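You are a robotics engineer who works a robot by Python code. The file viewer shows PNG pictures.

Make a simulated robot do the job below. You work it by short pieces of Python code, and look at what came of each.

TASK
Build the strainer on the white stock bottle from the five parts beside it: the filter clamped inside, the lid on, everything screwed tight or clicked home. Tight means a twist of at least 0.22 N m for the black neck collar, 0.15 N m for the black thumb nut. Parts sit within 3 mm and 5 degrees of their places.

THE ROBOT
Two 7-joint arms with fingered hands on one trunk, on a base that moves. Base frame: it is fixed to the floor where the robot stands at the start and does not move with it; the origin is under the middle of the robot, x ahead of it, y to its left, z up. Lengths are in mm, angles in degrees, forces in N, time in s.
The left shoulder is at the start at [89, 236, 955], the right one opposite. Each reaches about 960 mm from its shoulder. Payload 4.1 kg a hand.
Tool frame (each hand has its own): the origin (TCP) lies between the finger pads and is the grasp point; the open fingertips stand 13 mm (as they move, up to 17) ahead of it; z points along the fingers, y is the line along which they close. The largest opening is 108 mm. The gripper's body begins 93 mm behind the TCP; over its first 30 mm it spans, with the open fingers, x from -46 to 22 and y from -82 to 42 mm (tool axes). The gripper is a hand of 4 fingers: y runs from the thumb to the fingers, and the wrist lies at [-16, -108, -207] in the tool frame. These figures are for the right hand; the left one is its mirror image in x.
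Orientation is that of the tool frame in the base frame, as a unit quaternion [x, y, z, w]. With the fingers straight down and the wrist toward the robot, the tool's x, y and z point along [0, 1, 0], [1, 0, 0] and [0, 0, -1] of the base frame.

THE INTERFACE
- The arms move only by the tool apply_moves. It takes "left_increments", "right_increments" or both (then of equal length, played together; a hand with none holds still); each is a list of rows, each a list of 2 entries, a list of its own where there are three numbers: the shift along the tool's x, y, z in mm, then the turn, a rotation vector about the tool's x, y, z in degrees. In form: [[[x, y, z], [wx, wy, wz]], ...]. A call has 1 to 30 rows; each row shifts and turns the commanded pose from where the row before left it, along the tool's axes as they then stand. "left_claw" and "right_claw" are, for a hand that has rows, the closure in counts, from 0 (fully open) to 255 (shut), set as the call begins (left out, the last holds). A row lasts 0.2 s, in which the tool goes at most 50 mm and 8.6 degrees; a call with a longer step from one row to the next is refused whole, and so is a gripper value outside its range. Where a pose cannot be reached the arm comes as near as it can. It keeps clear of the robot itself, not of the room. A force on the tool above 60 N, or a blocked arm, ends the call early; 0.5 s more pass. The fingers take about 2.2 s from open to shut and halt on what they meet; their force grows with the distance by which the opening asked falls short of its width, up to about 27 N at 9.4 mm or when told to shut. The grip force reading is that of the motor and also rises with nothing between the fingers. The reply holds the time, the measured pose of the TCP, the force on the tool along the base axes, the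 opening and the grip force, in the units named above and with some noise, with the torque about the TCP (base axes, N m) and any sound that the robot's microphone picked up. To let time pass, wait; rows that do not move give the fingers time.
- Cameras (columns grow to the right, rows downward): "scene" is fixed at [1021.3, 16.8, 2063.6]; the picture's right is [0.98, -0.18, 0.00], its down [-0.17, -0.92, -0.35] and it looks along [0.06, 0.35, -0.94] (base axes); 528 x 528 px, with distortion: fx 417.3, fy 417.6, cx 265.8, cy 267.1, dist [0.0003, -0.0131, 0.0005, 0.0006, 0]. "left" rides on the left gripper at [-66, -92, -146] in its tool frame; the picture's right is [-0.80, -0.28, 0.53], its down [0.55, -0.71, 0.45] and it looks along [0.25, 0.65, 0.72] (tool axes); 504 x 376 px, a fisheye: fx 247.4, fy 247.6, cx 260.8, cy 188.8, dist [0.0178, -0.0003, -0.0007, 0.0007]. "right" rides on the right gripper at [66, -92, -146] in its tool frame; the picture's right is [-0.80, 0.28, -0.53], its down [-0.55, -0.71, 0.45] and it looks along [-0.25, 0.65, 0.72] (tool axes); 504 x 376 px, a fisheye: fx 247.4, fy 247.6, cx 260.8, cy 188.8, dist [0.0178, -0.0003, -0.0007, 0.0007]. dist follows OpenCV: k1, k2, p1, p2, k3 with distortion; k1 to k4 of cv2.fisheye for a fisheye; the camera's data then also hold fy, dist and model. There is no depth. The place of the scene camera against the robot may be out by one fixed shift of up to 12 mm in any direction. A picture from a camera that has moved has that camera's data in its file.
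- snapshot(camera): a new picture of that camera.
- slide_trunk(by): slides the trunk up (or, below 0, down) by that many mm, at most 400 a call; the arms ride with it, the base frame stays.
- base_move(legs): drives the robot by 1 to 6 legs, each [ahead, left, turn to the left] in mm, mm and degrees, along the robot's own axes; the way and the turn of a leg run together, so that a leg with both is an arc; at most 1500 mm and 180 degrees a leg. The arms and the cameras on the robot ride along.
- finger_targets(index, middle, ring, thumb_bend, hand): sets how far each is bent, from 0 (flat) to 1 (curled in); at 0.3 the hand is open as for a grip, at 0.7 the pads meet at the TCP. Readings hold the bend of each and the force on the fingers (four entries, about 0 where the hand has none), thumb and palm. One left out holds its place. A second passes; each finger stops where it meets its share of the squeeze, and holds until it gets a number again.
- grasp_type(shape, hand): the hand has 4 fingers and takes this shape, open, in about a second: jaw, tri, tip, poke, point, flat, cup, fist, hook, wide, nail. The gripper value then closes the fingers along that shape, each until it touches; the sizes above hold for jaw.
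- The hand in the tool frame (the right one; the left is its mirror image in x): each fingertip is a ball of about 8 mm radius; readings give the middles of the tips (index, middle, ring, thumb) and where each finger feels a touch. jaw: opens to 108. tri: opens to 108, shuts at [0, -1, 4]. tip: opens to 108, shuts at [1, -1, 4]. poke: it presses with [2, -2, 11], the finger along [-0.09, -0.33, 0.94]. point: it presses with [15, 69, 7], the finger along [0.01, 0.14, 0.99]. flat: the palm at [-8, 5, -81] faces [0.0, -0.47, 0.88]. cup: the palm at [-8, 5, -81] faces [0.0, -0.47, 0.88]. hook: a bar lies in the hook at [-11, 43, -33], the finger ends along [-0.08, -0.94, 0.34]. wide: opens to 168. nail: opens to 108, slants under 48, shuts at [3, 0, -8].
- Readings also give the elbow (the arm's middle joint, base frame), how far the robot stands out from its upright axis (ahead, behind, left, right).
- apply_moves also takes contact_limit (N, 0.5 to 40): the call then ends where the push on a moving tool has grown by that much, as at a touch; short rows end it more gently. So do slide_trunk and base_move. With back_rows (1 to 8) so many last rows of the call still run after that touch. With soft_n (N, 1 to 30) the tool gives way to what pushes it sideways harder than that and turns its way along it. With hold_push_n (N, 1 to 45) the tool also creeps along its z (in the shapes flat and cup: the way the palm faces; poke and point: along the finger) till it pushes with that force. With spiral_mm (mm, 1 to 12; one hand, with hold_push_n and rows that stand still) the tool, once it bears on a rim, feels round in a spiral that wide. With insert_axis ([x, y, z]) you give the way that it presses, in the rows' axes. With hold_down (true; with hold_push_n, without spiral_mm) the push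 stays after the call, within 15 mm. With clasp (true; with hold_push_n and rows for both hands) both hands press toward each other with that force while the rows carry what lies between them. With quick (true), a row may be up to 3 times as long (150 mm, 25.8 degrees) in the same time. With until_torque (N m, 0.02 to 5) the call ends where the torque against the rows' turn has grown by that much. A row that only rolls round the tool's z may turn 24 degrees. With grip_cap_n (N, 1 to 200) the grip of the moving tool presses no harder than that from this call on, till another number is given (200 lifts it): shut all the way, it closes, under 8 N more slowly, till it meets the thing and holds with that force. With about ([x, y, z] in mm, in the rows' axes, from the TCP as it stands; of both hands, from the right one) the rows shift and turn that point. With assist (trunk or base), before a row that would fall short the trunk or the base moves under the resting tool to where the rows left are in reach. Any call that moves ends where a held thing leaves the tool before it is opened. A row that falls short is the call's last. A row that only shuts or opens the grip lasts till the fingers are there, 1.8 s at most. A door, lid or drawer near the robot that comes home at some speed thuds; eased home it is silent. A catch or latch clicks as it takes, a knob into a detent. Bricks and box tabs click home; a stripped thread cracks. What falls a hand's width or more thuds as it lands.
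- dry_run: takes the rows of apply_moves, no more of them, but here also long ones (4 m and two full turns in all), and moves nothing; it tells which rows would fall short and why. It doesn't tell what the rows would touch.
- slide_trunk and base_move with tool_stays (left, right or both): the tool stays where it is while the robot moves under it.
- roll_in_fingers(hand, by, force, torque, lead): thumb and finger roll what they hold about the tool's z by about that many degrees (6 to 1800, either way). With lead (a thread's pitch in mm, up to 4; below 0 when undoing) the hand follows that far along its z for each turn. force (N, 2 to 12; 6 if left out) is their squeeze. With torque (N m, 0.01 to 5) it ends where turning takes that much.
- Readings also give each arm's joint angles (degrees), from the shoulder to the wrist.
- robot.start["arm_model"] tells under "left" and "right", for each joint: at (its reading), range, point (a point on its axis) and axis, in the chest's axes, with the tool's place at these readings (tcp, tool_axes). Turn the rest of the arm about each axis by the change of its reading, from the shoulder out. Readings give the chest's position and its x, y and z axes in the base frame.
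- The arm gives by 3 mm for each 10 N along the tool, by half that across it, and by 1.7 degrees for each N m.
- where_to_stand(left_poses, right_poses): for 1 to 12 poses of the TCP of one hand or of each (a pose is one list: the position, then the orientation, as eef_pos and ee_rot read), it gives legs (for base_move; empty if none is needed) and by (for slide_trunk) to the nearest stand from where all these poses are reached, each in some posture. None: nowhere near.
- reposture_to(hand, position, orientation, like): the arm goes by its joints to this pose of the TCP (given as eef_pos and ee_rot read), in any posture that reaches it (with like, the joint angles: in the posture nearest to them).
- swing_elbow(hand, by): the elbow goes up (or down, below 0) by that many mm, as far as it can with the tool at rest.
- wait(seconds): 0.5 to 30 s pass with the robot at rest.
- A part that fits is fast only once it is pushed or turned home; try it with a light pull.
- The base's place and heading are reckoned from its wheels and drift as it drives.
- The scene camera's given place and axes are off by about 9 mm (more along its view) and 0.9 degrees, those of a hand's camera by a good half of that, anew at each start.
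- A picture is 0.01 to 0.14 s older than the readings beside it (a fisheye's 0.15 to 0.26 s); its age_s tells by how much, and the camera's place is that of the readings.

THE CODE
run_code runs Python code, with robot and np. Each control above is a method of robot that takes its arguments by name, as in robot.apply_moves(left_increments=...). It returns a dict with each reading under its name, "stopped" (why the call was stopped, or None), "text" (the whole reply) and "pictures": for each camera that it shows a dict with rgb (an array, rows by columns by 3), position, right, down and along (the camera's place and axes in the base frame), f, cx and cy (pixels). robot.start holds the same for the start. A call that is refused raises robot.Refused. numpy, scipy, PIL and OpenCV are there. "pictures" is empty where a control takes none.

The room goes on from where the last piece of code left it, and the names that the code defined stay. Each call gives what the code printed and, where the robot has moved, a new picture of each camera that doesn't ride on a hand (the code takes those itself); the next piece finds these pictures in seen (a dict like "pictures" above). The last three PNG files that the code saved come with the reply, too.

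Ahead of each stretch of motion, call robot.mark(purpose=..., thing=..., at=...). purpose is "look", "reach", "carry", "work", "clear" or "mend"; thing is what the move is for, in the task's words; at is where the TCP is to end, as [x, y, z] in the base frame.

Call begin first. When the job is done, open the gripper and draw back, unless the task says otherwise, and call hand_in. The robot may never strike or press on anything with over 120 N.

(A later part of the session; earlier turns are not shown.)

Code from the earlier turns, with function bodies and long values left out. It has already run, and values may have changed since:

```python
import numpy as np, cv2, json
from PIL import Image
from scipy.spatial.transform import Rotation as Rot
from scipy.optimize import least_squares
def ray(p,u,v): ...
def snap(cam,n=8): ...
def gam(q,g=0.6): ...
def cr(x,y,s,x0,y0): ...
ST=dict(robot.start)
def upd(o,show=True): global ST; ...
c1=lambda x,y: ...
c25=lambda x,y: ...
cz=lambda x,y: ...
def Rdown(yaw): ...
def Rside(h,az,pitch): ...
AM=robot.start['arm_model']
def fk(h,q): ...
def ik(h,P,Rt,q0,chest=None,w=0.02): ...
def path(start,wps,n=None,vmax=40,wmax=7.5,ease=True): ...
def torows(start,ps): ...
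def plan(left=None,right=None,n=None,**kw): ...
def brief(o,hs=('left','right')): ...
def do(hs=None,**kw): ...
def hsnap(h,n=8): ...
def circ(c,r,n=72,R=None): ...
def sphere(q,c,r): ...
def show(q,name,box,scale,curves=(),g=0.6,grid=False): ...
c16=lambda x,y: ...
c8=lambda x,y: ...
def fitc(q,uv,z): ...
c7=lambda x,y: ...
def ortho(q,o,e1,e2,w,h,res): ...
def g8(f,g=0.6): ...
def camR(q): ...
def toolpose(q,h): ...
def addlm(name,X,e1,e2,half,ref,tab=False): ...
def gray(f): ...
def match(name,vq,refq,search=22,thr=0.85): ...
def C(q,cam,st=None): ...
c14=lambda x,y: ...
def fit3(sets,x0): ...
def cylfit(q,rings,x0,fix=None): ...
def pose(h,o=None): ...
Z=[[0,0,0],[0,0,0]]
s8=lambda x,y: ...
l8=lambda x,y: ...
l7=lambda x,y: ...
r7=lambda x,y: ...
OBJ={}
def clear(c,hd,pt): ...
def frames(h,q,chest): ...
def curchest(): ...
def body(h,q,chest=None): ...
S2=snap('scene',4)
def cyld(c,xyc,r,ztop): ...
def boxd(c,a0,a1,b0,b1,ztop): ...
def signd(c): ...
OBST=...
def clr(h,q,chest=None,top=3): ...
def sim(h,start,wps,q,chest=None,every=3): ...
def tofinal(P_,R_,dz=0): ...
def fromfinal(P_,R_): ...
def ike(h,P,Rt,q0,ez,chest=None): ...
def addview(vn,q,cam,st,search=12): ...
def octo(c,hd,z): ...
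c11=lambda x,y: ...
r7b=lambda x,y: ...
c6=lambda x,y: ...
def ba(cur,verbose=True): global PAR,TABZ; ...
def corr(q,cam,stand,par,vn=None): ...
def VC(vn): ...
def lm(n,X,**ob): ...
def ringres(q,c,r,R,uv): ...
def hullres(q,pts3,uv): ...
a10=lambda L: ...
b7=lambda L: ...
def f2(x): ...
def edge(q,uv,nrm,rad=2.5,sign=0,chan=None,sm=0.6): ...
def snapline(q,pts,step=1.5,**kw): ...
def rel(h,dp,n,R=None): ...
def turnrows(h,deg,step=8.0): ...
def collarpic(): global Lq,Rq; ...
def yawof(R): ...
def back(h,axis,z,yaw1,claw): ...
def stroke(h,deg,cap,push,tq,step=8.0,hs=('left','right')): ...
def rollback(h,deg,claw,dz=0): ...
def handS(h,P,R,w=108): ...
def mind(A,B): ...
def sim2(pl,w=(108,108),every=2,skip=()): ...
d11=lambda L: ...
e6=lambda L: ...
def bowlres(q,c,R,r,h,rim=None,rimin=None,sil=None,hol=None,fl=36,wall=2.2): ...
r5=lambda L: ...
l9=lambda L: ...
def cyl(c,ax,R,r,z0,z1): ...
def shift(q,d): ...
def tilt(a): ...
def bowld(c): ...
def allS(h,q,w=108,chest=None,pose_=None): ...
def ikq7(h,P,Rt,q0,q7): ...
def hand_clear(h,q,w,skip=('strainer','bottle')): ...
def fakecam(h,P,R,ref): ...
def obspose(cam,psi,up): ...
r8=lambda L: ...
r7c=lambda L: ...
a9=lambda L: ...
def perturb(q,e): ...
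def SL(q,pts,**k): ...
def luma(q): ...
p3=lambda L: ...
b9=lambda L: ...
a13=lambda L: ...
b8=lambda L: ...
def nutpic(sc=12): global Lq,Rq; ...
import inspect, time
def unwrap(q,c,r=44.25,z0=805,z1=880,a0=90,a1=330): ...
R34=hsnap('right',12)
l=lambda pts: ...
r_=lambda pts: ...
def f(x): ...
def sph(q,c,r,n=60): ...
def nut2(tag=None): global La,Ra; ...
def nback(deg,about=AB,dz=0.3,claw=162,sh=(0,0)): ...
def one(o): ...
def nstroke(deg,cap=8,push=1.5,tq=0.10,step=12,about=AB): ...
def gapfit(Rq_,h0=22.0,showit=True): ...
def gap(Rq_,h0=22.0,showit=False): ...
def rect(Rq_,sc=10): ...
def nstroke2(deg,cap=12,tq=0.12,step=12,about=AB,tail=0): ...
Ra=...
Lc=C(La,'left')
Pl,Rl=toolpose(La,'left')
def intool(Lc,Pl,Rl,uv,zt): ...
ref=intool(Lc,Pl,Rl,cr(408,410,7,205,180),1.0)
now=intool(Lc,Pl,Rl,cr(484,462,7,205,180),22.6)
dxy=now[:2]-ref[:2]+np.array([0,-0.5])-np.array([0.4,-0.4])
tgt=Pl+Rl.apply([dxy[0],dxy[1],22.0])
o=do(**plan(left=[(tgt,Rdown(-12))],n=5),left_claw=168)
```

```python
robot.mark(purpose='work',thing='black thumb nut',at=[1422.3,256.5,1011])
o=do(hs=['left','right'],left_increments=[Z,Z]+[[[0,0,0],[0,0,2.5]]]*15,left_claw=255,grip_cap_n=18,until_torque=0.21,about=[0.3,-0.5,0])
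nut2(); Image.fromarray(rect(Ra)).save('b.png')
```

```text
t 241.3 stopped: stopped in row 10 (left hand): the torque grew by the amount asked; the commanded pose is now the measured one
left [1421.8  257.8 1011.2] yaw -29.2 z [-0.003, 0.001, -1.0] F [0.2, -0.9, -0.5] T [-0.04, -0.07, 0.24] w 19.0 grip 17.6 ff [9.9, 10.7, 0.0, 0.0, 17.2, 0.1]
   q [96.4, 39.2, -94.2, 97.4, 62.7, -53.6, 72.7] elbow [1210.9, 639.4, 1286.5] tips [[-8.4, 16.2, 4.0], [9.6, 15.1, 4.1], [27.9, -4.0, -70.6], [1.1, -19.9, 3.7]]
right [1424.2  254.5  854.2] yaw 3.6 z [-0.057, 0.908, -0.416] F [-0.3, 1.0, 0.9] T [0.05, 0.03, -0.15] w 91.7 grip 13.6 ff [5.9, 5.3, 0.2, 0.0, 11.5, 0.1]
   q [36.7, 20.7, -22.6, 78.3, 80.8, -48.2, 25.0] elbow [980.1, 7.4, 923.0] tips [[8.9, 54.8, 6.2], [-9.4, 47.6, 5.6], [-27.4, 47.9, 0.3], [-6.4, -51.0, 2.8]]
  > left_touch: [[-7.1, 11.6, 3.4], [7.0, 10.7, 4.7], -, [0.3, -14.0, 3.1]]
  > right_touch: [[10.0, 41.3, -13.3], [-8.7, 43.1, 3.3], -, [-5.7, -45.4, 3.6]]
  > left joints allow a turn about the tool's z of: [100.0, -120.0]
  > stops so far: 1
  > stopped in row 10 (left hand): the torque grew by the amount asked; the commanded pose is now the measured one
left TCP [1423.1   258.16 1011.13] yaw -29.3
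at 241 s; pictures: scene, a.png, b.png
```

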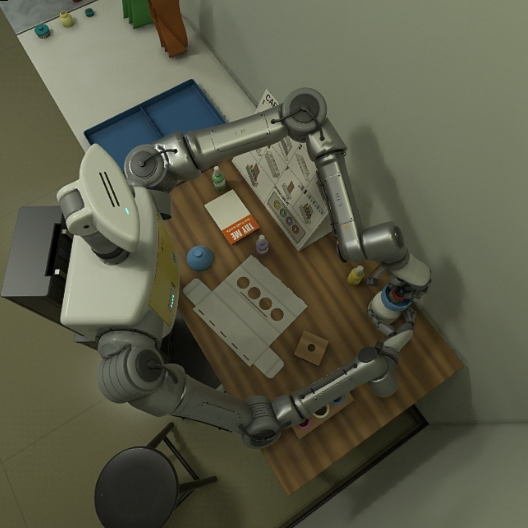

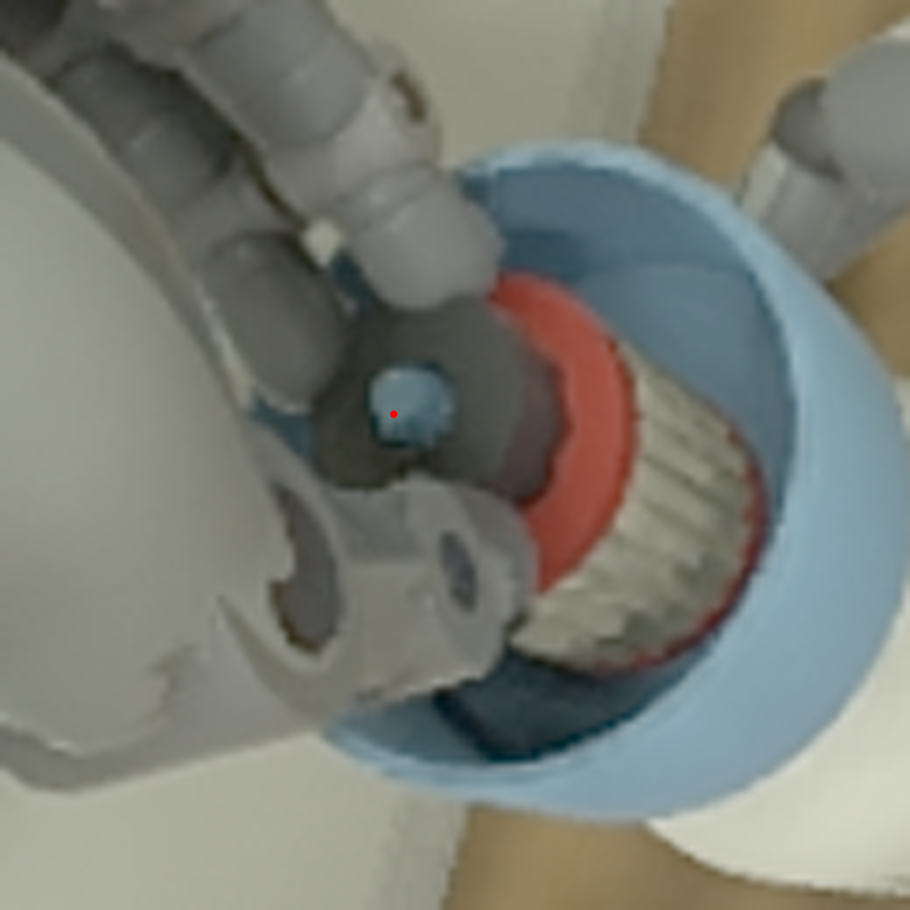

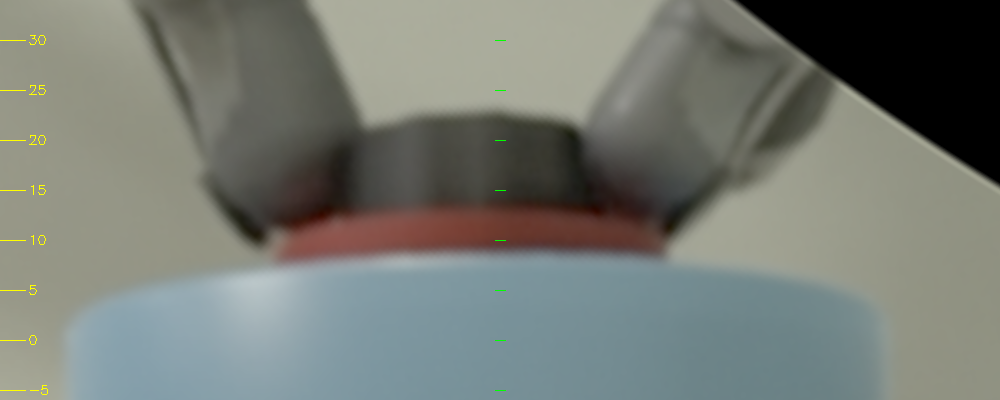

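```python
o=upd(robot.wait(seconds=0.5),False); brief(o)
# lid reach study (no motion)
KN=OBJ['knob']; print(KN, ST['chest position'], ST['trunk travel left (down, up)'])
```

```text
t 241.8 stopped: None
left [1421.7  258.5 1010.2] yaw -29.2 z [-0.003, 0.001, -1.0] F [0.3, -0.7, -0.5] T [0.01, -0.03, 0.17] w 19.0 grip 17.9 ff [9.9, 10.7, 0.1, 0.0, 17.2, 0.1]
   q [96.3, 39.3, -94.2, 97.5, 62.7, -53.6, 72.7] elbow [1210.9, 639.4, 1286.5] tips [[-8.4, 16.2, 4.0], [9.6, 15.1, 4.1], [27.9, -4.0, -70.6], [1.1, -19.9, 3.7]]
right [1424.2  254.6  854.3] yaw 3.5 z [-0.055, 0.907, -0.417] F [0.2, -0.2, 1.3] T [0.01, 0.0, -0.14] w 91.7 grip 14.0 ff [5.9, 5.4, 0.2, 0.1, 11.5, 0.0]
   q [36.7, 20.6, -22.6, 78.3, 80.8, -48.2, 24.9] elbow [980.6, 4.4, 923.4] tips [[8.9, 54.8, 6.2], [-9.4, 47.6, 5.6], [-27.4, 47.9, 0.3], [-6.4, -51.0, 2.8]]
  > left_mean force: [0.76, -0.16, 0.04]
  > left_touch: [[-7.1, 12.0, 4.3], [6.1, 11.4, 5.1], -, [1.3, -13.4, 2.5]]
  > right_mean force: [-0.95, 0.42, 1.06]
  > right_touch: [[10.0, 41.0, -13.6], [-9.4, 43.3, 4.3], -, [-5.6, -45.9, 4.7]]
  > stops so far: 1
[888.96 536.46 848.75] [712.7, 391.3, 1194.0] [-700.0, 240.0]
at 242 s; pictures: scene
```

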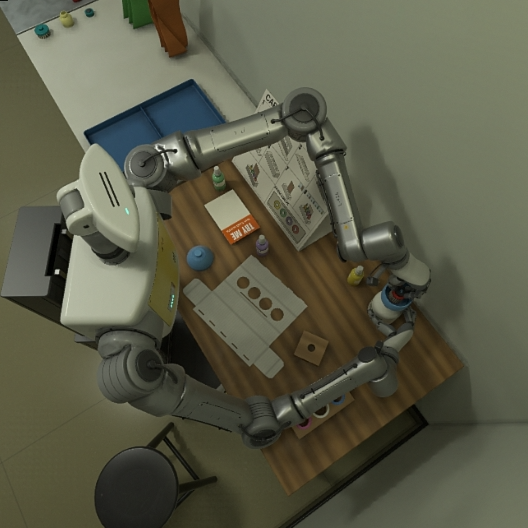

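```python
robot.mark(purpose='work',thing='black thumb nut',at=[1422.3,257.5,1011])
o=do(hs=['left','right'],left_increments=[[[0,0,0],[0,0,2.0]]]*2+[Z],until_torque=0.09,about=[0.3,-0.5,0])
```

```text
t 242.9 stopped: None
left [1422.2  258.1 1010.2] yaw -32.9 z [-0.001, 0.002, -1.0] F [0.9, 0.3, -0.4] T [-0.02, -0.04, 0.18] w 19.0 grip 17.3 ff [10.0, 10.6, 0.0, 0.0, 17.3, 0.0]
   q [96.1, 39.7, -94.0, 97.2, 63.9, -51.5, 68.3] elbow [1213.4, 644.6, 1289.2] tips [[-8.4, 16.2, 4.0], [9.6, 15.1, 4.1], [27.9, -4.0, -70.6], [1.1, -19.9, 3.7]]
right [1424.3  254.4  854.2] yaw 3.5 z [-0.056, 0.907, -0.418] F [-0.5, 0.4, -0.4] T [0.02, 0.02, -0.17] w 91.7 grip 14.1 ff [6.1, 5.4, 0.2, 0.1, 11.4, 0.0]
   q [36.7, 20.7, -22.6, 78.3, 80.7, -48.1, 25.1] elbow [980.8, 6.9, 926.3] tips [[8.9, 54.8, 6.2], [-9.4, 47.6, 5.6], [-27.4, 47.9, 0.3], [-6.4, -51.0, 2.8]]
  > left_touch: [[-7.2, 12.6, 4.6], [5.8, 10.4, 4.6], -, [0.2, -13.8, 2.7]]
  > right_touch: [[10.1, 41.1, -13.0], [-8.5, 43.0, 4.3], -, [-5.7, -45.5, 4.1]]
  > left joints allow a turn about the tool's z of: [90.0, -120.0]
  > stops so far: 1
at 243 s; pictures: scene
```

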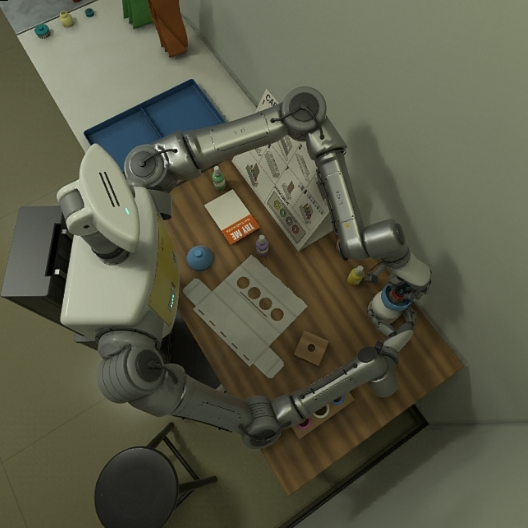

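```python
Lb,Rb=La,Ra; La=hsnap('left',16); Ra=hsnap('right',16)
def crop(q,box,sc,g=0.5): x0,y0,x1,y1=box; return cv2.resize(gam(q,g)[y0:y1,x0:x1],None,fx=sc,fy=sc,interpolation=cv2.INTER_CUBIC)
Image.fromarray(np.hstack([crop(q,(235,200,325,285),7) for q in (Lb,La)])).save('a.png')
Image.fromarray(np.vstack([rect(Rb),rect(Ra)])).save('b.png')
Image.fromarray(np.hstack([crop(q,(140,110,300,310),4) for q in (R34,Rb,Ra)])).save('c.png')
```

```text
at 243 s; pictures: a.png, b.png, c.png
```

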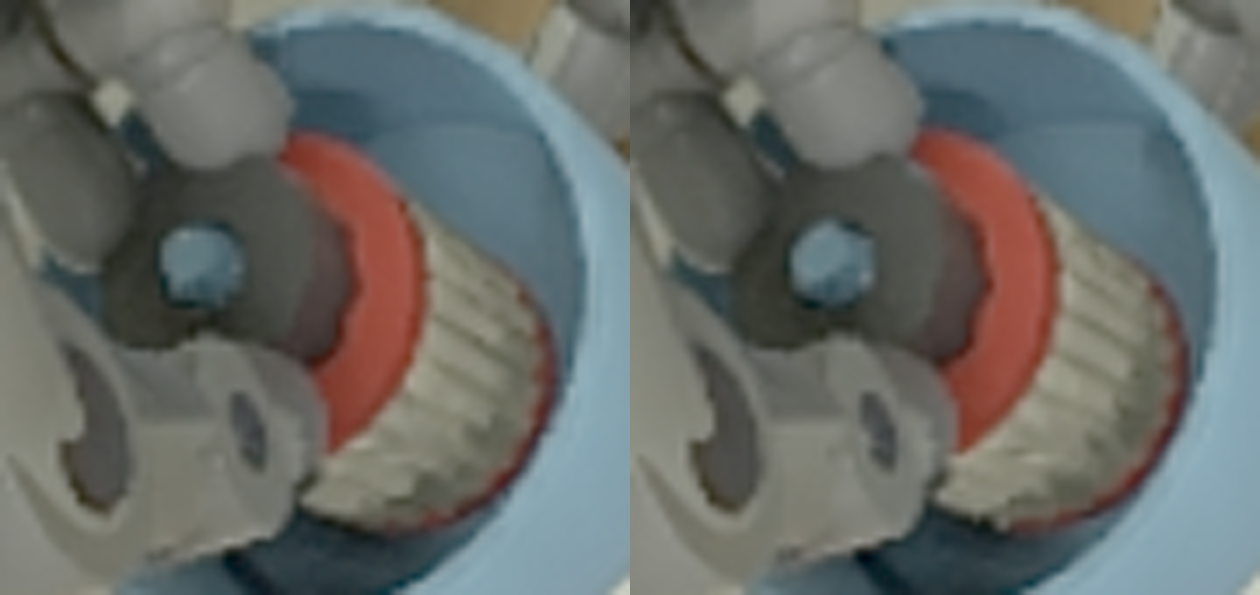

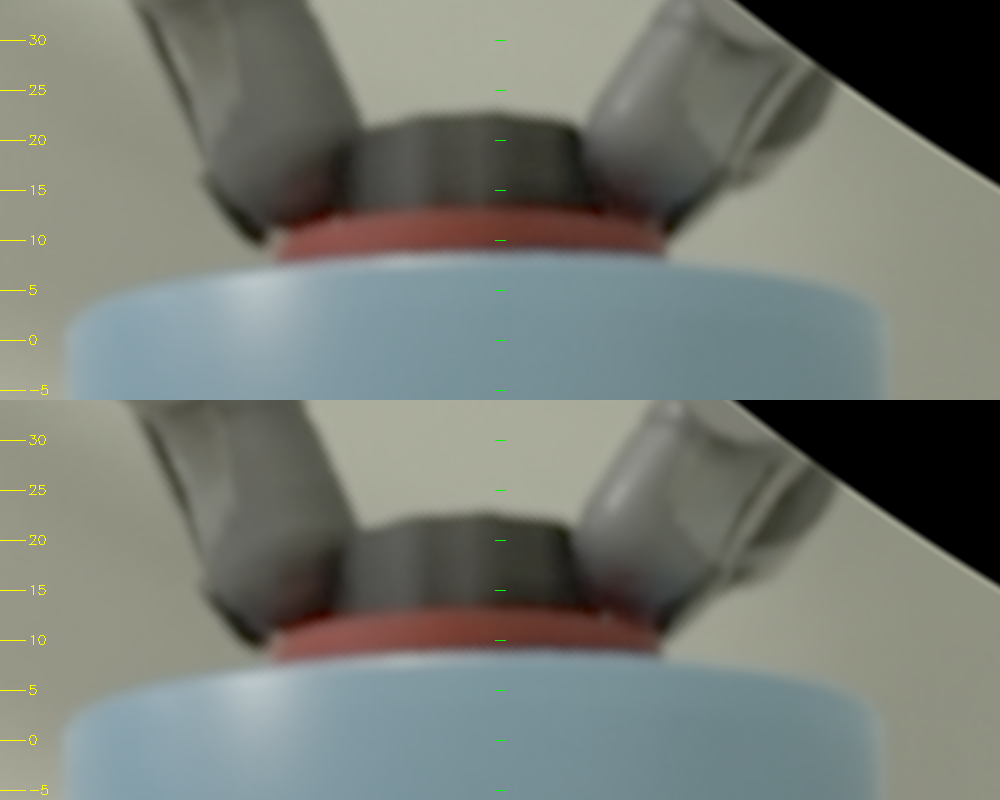

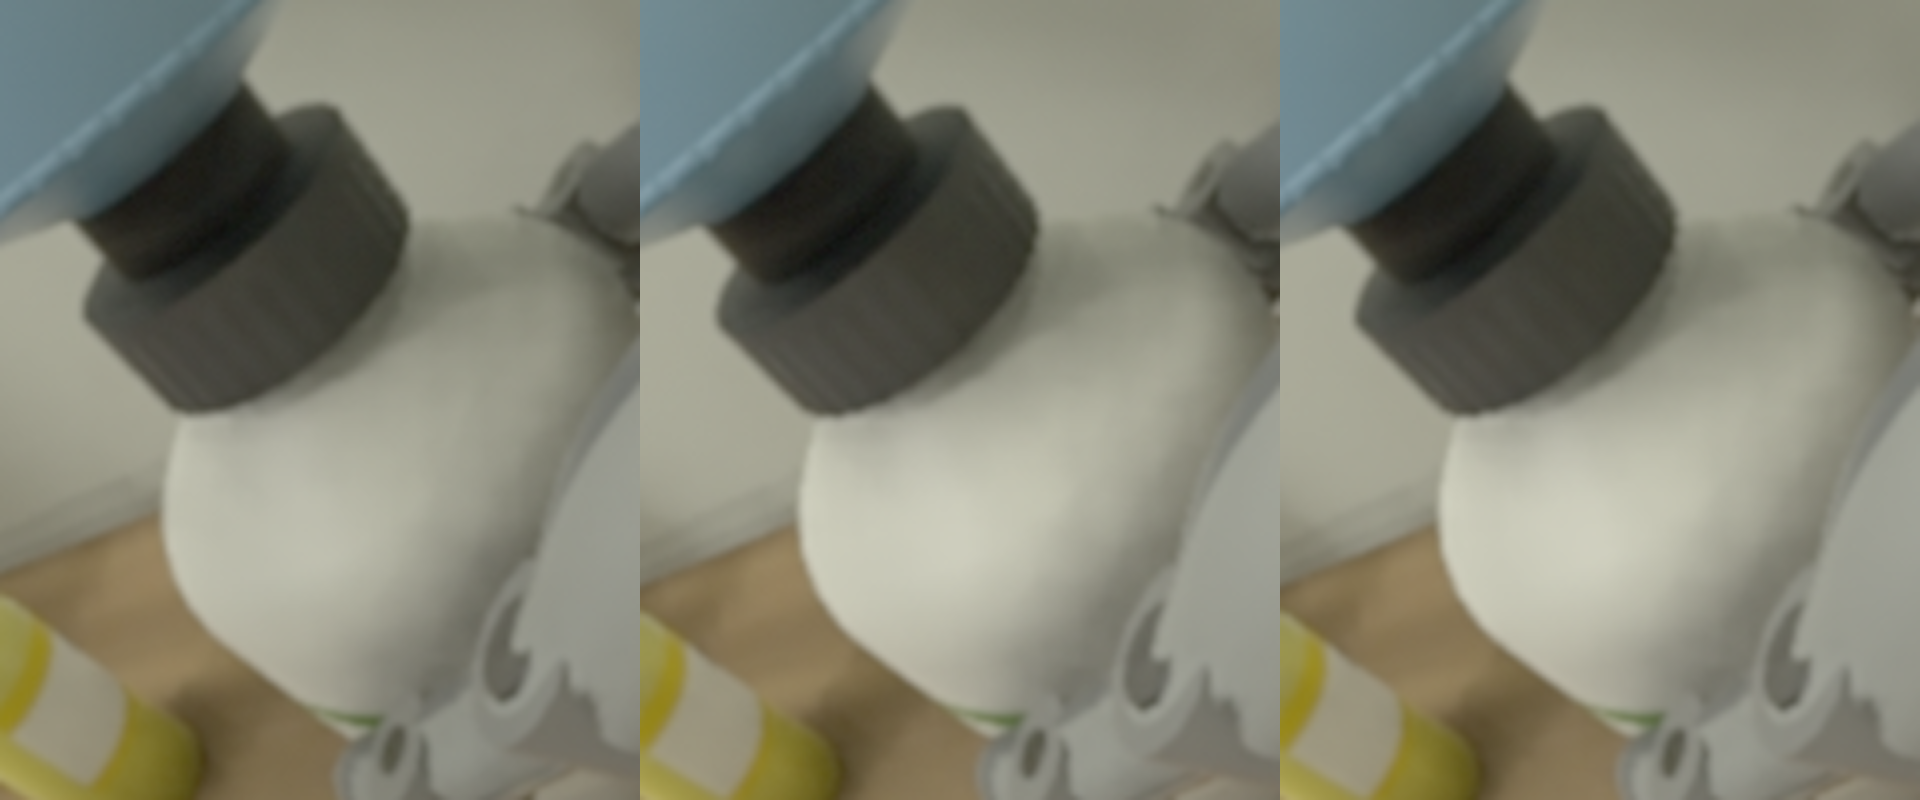

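```python
robot.mark(purpose='work',thing='black thumb nut',at=[1422.3,257.5,1010.5])
Lb,Rb=La,Ra
o=do(hs=['left','right'],left_increments=[[[0,0,0],[0,0,3.7]]]*6+[Z],until_torque=0.11,about=[0.3,-1.2,0])
La=hsnap('left',16); Ra=hsnap('right',16)
Image.fromarray(np.hstack([crop(q,(235,200,325,285),7) for q in (Lb,La)])).save('a.png')
Image.fromarray(np.vstack([rect(Rb),rect(Ra)])).save('b.png')
```

```text
t 245.2 stopped: None
left [1422.2  257.8 1011.2] yaw -55.4 z [0.001, -0.004, -1.0] F [2.7, 0.8, -0.3] T [-0.01, -0.02, 0.18] w 18.3 grip 18.2 ff [12.1, 4.2, 0.0, 0.0, 14.4, 0.1]
   q [95.5, 41.3, -92.5, 93.7, 79.7, -40.3, 35.1] elbow [1212.3, 659.4, 1288.5] tips [[-9.0, 17.7, 5.2], [10.3, 11.3, 1.7], [27.9, -4.0, -70.6], [1.4, -19.5, 2.0]]
right [1424.1  254.7  854.7] yaw 3.5 z [-0.053, 0.908, -0.416] F [-2.1, -0.3, 1.3] T [0.05, -0.14, -0.18] w 91.7 grip 14.3 ff [5.3, 5.4, 0.1, 0.1, 11.9, 0.1]
   q [36.6, 20.5, -22.5, 78.1, 81.0, -48.0, 24.4] elbow [981.1, 9.7, 926.5] tips [[8.9, 54.8, 6.2], [-8.1, 48.8, 5.5], [-27.4, 47.9, 0.3], [-6.4, -51.0, 2.8]]
  > left_touch: [[-8.7, 13.3, 5.2], [6.1, 8.4, 3.7], -, [0.3, -13.0, 3.1]]
  > right_touch: [[9.7, 40.7, -13.2], [-9.0, 43.4, 4.0], -, [-6.0, -46.3, 3.3]]
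  > left joints allow a turn about the tool's z of: [70.0, -140.0]
  > stops so far: 1
at 245 s; pictures: scene, a.png, b.png
```

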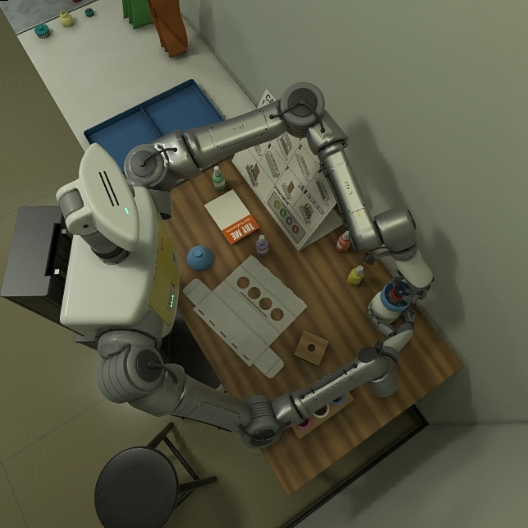

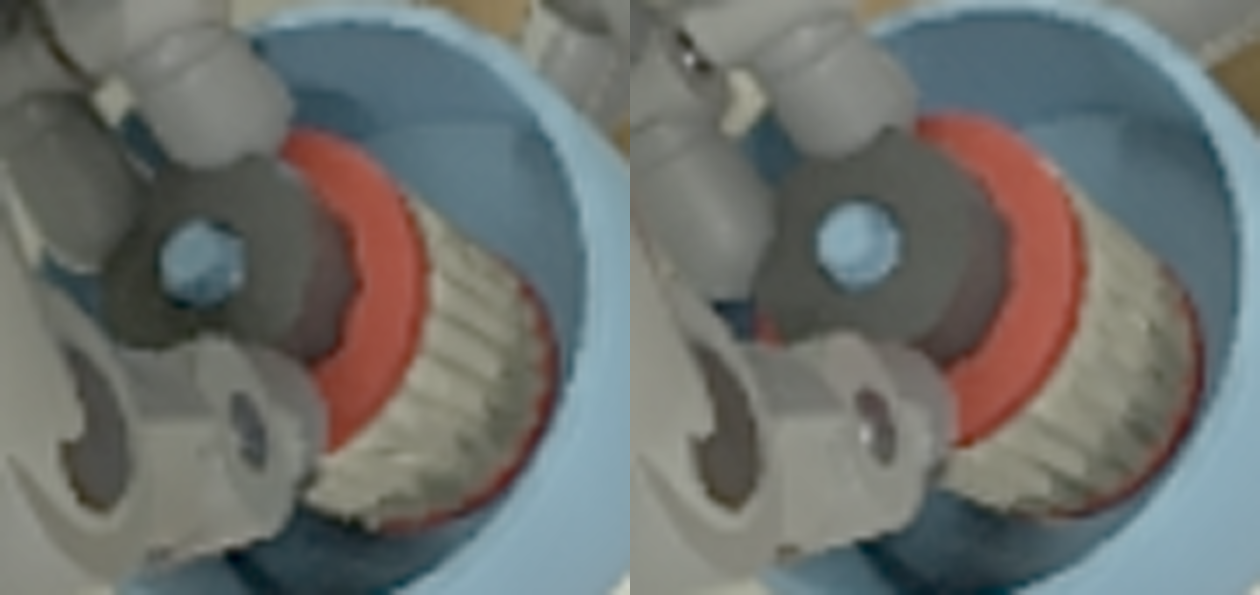

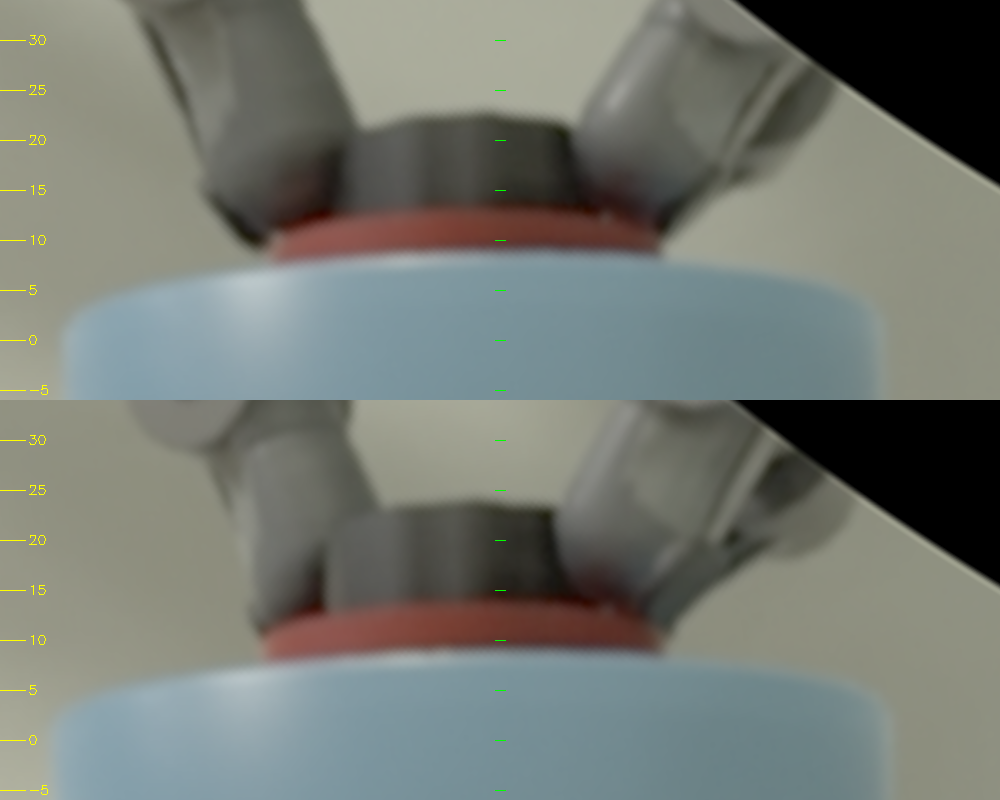

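```python
robot.mark(purpose='mend',thing='black thumb nut',at=[1422.4,256.8,1011])
Rb=Ra
o=back('left',[1422.6,256.6],1011.0,-20,170)
nut2(); Image.fromarray(np.vstack([rect(Rb),rect(Ra)])).save('b.png')
```

```text
t 247.5 stopped: None
left [1420.7  258.4 1010.2] yaw -20.6 z [-0.004, -0.001, -1.0] F [0.1, 0.2, -0.3] T [-0.01, 0.01, -0.05] w 37.0 grip 0.0 ff [0.0, 0.0, 0.0, 0.0, 0.0, 0.1]
   q [96.8, 37.7, -94.9, 97.5, 60.7, -58.8, 82.5] elbow [1212.3, 630.9, 1289.4] tips [[-9.5, 26.0, 4.6], [8.1, 25.5, 4.7], [27.2, -7.0, -59.9], [3.0, -25.5, 3.1]]
  > right_touch: [[11.1, 42.0, -14.3], [-8.4, 43.4, 3.0], -, [-6.6, -46.0, 3.9]]
  > left joints allow a turn about the tool's z of: [110.0, -110.0]
  > stops so far: 1
left TCP [1422.81  259.02 1009.43] yaw -20.7
at 248 s; pictures: scene, a.png, b.png
```

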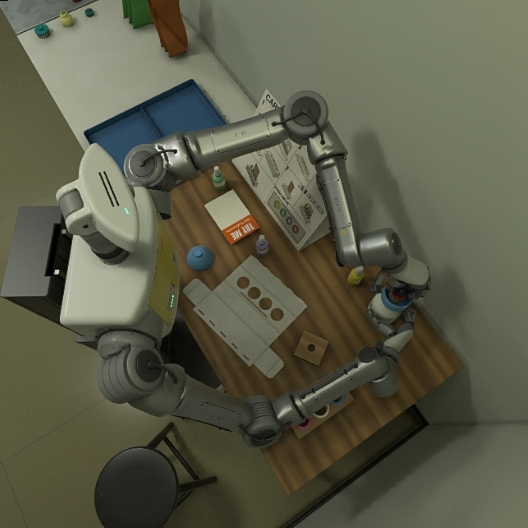

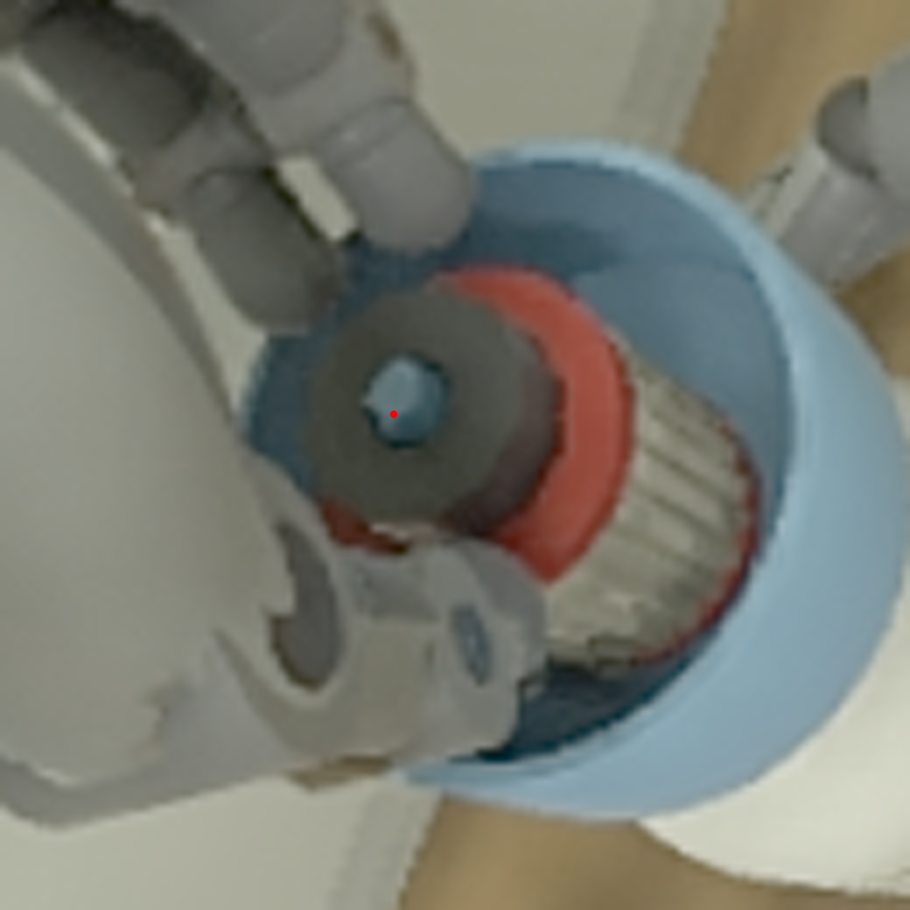

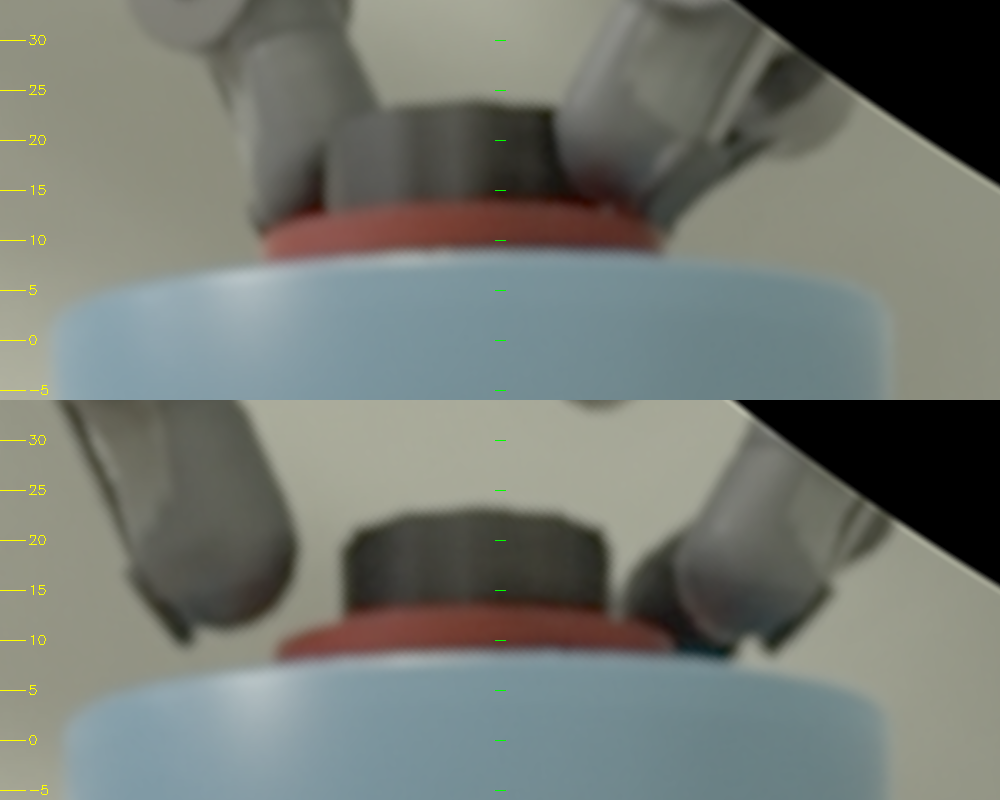

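```python
robot.mark(purpose='work',thing='black thumb nut',at=[1422.3,258,1010.5])
Rb=Ra
o=do(hs=['left','right'],left_increments=[[[0,0,-0.6],[0,0,0]],Z]+[[[0,0,0],[0,0,2.5]]]*11,left_claw=255,grip_cap_n=27,until_torque=0.27,about=[0.3,-0.5,0])
nut2(); Image.fromarray(np.vstack([rect(Rb),rect(Ra)])).save('b.png')
```

```text
t 253.3 stopped: stopped in row 13 (left hand): the torque grew by the amount asked; the commanded pose is now the measured one
left [1421.8  256.8 1010.6] yaw -46.8 z [0.001, -0.004, -1.0] F [-0.1, 0.7, 0.4] T [-0.04, -0.05, 0.14] w 15.6 grip 27.1 ff [14.4, 13.7, 0.1, 0.0, 25.1, 0.1]
   q [95.8, 40.9, -93.9, 95.5, 71.5, -43.1, 49.8] elbow [1212.1, 652.9, 1288.7] tips [[-9.4, 16.5, 5.8], [9.8, 15.5, 4.1], [27.1, -4.4, -71.0], [0.9, -17.9, 2.4]]
right [1423.5  255.3  855.3] yaw 3.0 z [-0.05, 0.909, -0.414] F [-0.7, 0.3, 0.0] T [0.05, 0.03, -0.18] w 92.1 grip 14.0 ff [6.2, 5.4, 0.1, 0.0, 11.3, 0.0]
   q [36.5, 20.5, -22.6, 78.1, 80.5, -47.7, 25.3] elbow [984.8, 7.1, 928.0] tips [[8.9, 54.8, 6.2], [-9.2, 48.4, 5.0], [-27.4, 47.9, 0.3], [-6.4, -51.0, 2.8]]
  > left_touch: [[-7.7, 12.8, 4.4], [7.2, 11.7, 4.7], -, [-0.6, -12.8, 2.9]]
  > right_touch: [[10.1, 40.3, -13.4], [-9.3, 42.4, 4.7], -, [-6.2, -44.7, 3.1]]
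  > left joints allow a turn about the tool's z of: [80.0, -130.0]
  > stops so far: 1
  > stopped in row 13 (left hand): the torque grew by the amount asked; the commanded pose is now the measured one
left TCP [1422.53  256.99 1011.24] yaw -46.8
at 253 s; pictures: scene, a.png, b.png
```

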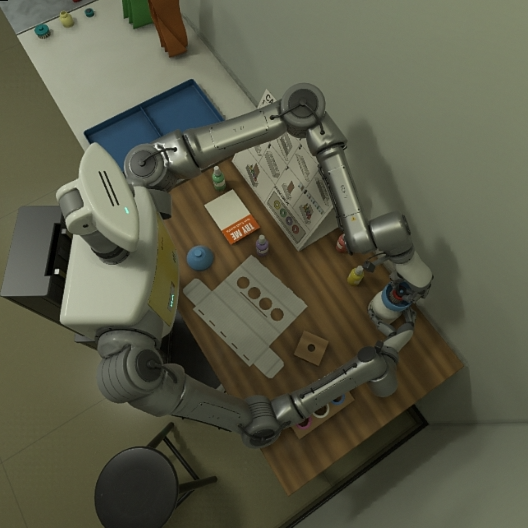

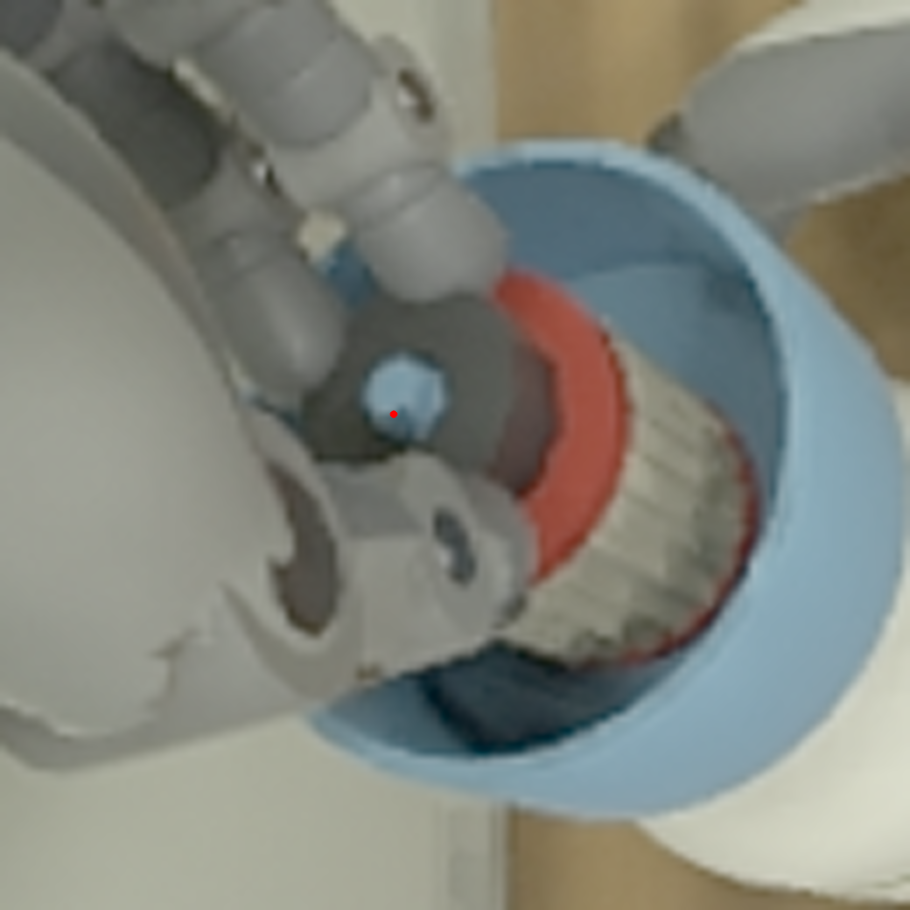

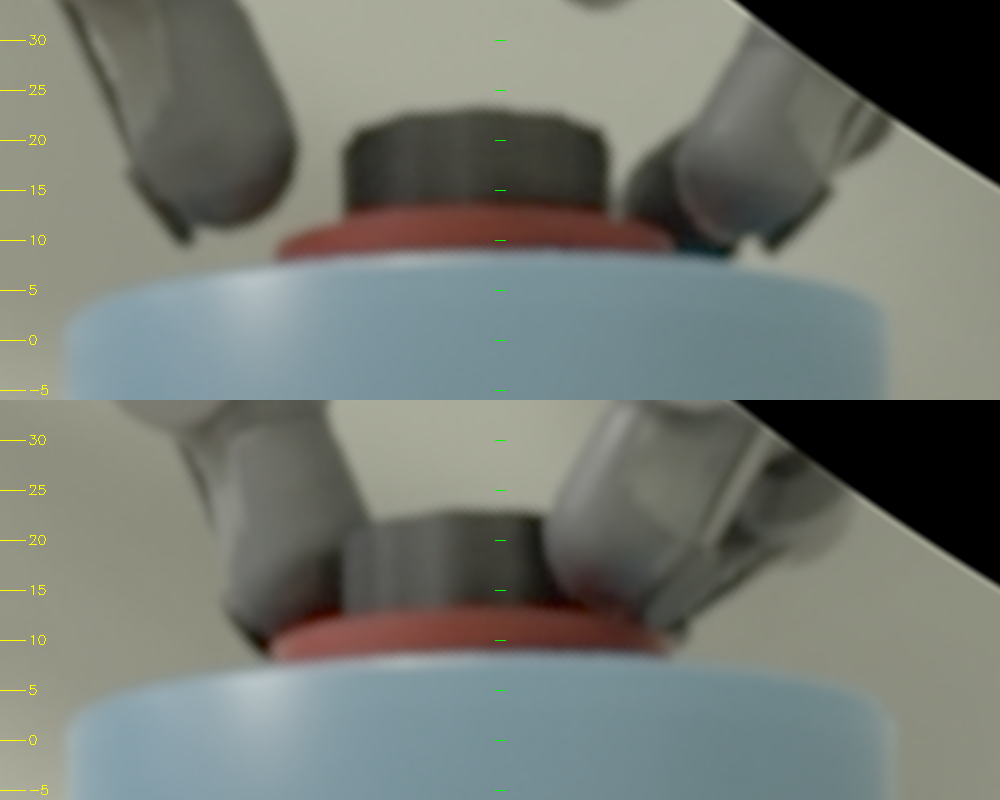

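```python
Rn=hsnap('right',24)
Image.fromarray(np.hstack([crop(q,(100,70,260,310),4,0.45) for q in (R34,Rn)])).save('c.png')
S5=snap('scene',12)
Image.fromarray(np.hstack([crop(q,(160,150,320,330),4,0.7) for q in (S2,S5)])).save('a.png')
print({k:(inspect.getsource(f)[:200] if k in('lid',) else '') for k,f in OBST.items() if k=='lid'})
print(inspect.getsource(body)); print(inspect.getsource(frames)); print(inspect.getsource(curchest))
```

```text
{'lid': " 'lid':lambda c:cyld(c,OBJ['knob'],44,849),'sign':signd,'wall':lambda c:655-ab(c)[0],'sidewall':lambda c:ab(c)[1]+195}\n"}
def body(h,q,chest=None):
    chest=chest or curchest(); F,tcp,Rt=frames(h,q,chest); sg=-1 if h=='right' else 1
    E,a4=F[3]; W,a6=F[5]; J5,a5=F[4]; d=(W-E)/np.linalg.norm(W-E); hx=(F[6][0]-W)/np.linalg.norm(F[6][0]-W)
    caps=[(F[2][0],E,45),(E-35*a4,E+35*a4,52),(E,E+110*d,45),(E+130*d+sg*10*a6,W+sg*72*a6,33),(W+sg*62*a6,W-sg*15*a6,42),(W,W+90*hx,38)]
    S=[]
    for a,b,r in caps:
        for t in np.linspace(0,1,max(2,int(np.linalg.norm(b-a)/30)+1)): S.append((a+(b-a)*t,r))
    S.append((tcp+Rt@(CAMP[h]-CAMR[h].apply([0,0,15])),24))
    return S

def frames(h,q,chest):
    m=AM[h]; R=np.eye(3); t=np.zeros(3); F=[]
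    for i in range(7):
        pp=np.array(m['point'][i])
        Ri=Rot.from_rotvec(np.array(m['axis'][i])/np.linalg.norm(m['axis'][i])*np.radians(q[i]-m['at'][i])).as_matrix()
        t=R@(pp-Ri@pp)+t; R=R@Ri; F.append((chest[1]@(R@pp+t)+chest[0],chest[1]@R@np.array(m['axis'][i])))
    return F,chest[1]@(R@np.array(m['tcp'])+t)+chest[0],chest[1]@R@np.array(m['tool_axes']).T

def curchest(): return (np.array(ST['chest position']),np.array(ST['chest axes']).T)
at 253 s; pictures: c.png, a.png
```

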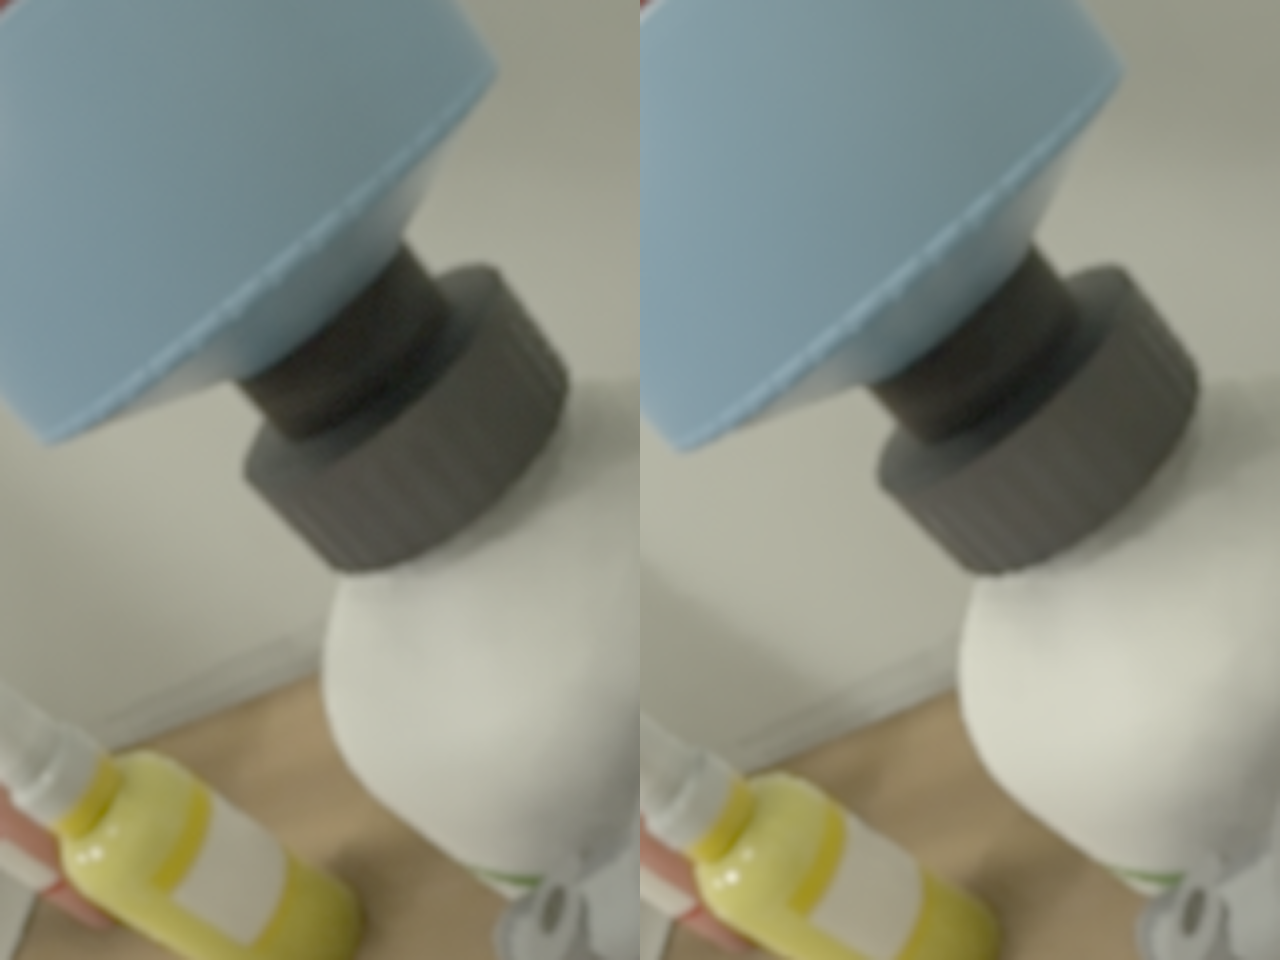

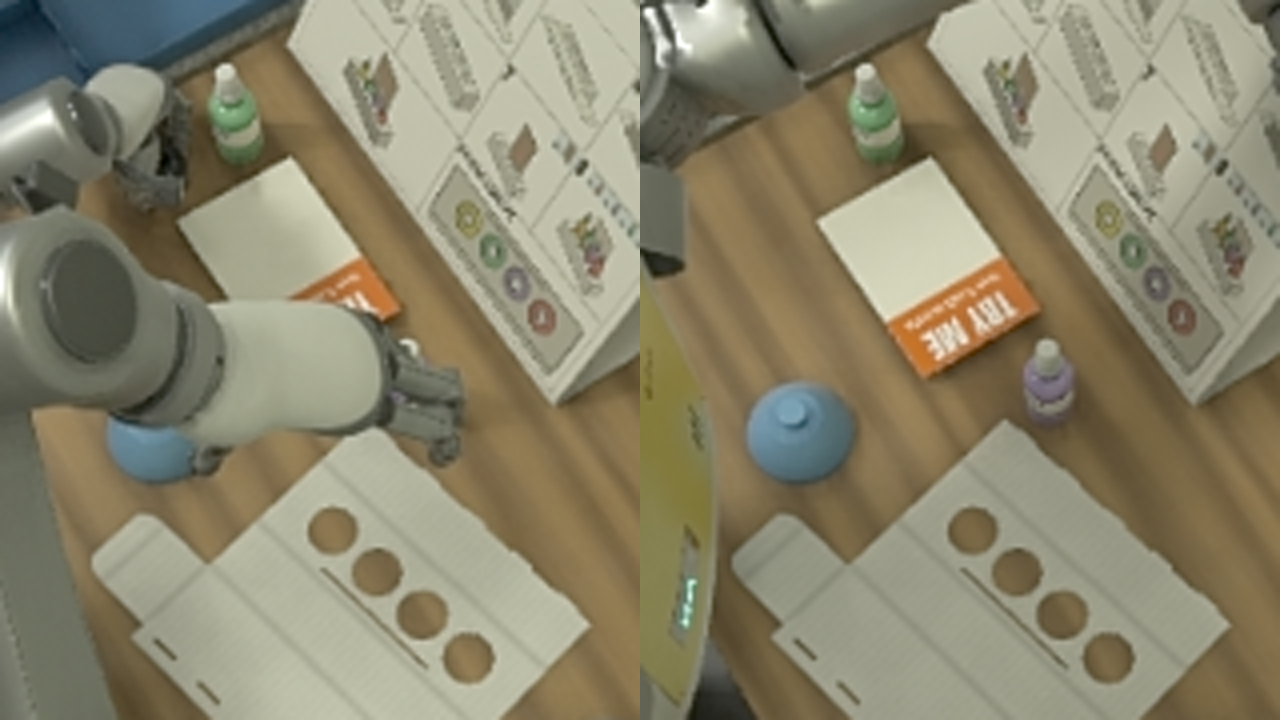

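```python
c0,Rc0=curchest(); fw=Rc0[:,0].copy(); fw[2]=0; fw/=np.linalg.norm(fw)
PK=np.array([889,536.5,847.]); rng=np.random.default_rng(0)
def best(h,P,R,chest,seeds):
    rg=np.array(AM[h]['range']); out=None
    c,Rc=chest; Pl_=Rc.T@(np.array(P)-c); Rl_=Rc.T@R.as_matrix(); mid=rg.mean(1); hw=(rg[:,1]-rg[:,0])/2
    for q0 in seeds:
        def f(q):
            p,Rm,_=fk(h,q); m=np.maximum(0,15-(hw-np.abs(q-mid))); return np.r_[p-Pl_,np.degrees(Rot.from_matrix(Rm@Rl_.T).as_rotvec())*3,0.02*m,0.002*(q-q0)]
        s=least_squares(f,np.clip(q0,rg[:,0]+.1,rg[:,1]-.1),bounds=(rg[:,0],rg[:,1]),max_nfev=60); e=np.linalg.norm(s.fun[:6]); m=(hw-np.abs(s.x-mid)).min()
        if out is None or (e<1,m if e<1 else -e)>(out[1]<1,out[2] if out[1]<1 else -out[1]): out=(s.x,e,m)
    return out
ql=np.array(ST['left_joint angles']); seeds=[ql,np.array([30,60,-60,130,60,-60,60.])]
t0=time.time()
for db,dz in ((0,0),(0,120),(0,230),(60,120),(60,230),(120,0),(120,120)):
    ch=(c0-fw*db+[0,0,dz],Rc0); s_='db %d dz %d: '%(db,dz)
    for yaw in (-100,-70,-40,-10,20,50):
        q,e,m=best('left',PK,Rdown(yaw),ch,seeds); s_+=' %d:(e%.0f m%.0f)'%(yaw,e,m)
    print(s_)
print(time.time()-t0)
```

```text
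db 0 dz 0:  -100:(e79 m0) -70:(e45 m0) -40:(e55 m0) -10:(e49 m0) 20:(e24 m0) 50:(e99 m0)
db 0 dz 120:  -100:(e0 m5) -70:(e0 m5) -40:(e0 m4) -10:(e0 m6) 20:(e0 m9) 50:(e0 m14)
db 0 dz 230:  -100:(e0 m20) -70:(e0 m24) -40:(e0 m25) -10:(e0 m25) 20:(e0 m21) 50:(e0 m12)
db 60 dz 120:  -100:(e0 m6) -70:(e0 m6) -40:(e0 m4) -10:(e0 m4) 20:(e0 m8) 50:(e0 m14)
db 60 dz 230:  -100:(e0 m21) -70:(e0 m23) -40:(e0 m24) -10:(e0 m24) 20:(e0 m21) 50:(e0 m9)
db 120 dz 0:  -100:(e27 m0) -70:(e20 m0) -40:(e47 m0) -10:(e45 m0) 20:(e11 m0) 50:(e92 m0)
db 120 dz 120:  -100:(e0 m7) -70:(e0 m9) -40:(e0 m5) -10:(e0 m5) 20:(e0 m9) 50:(e0 m14)
20.77277398109436
at 253 s; pictures: none, as the robot has not moved
```

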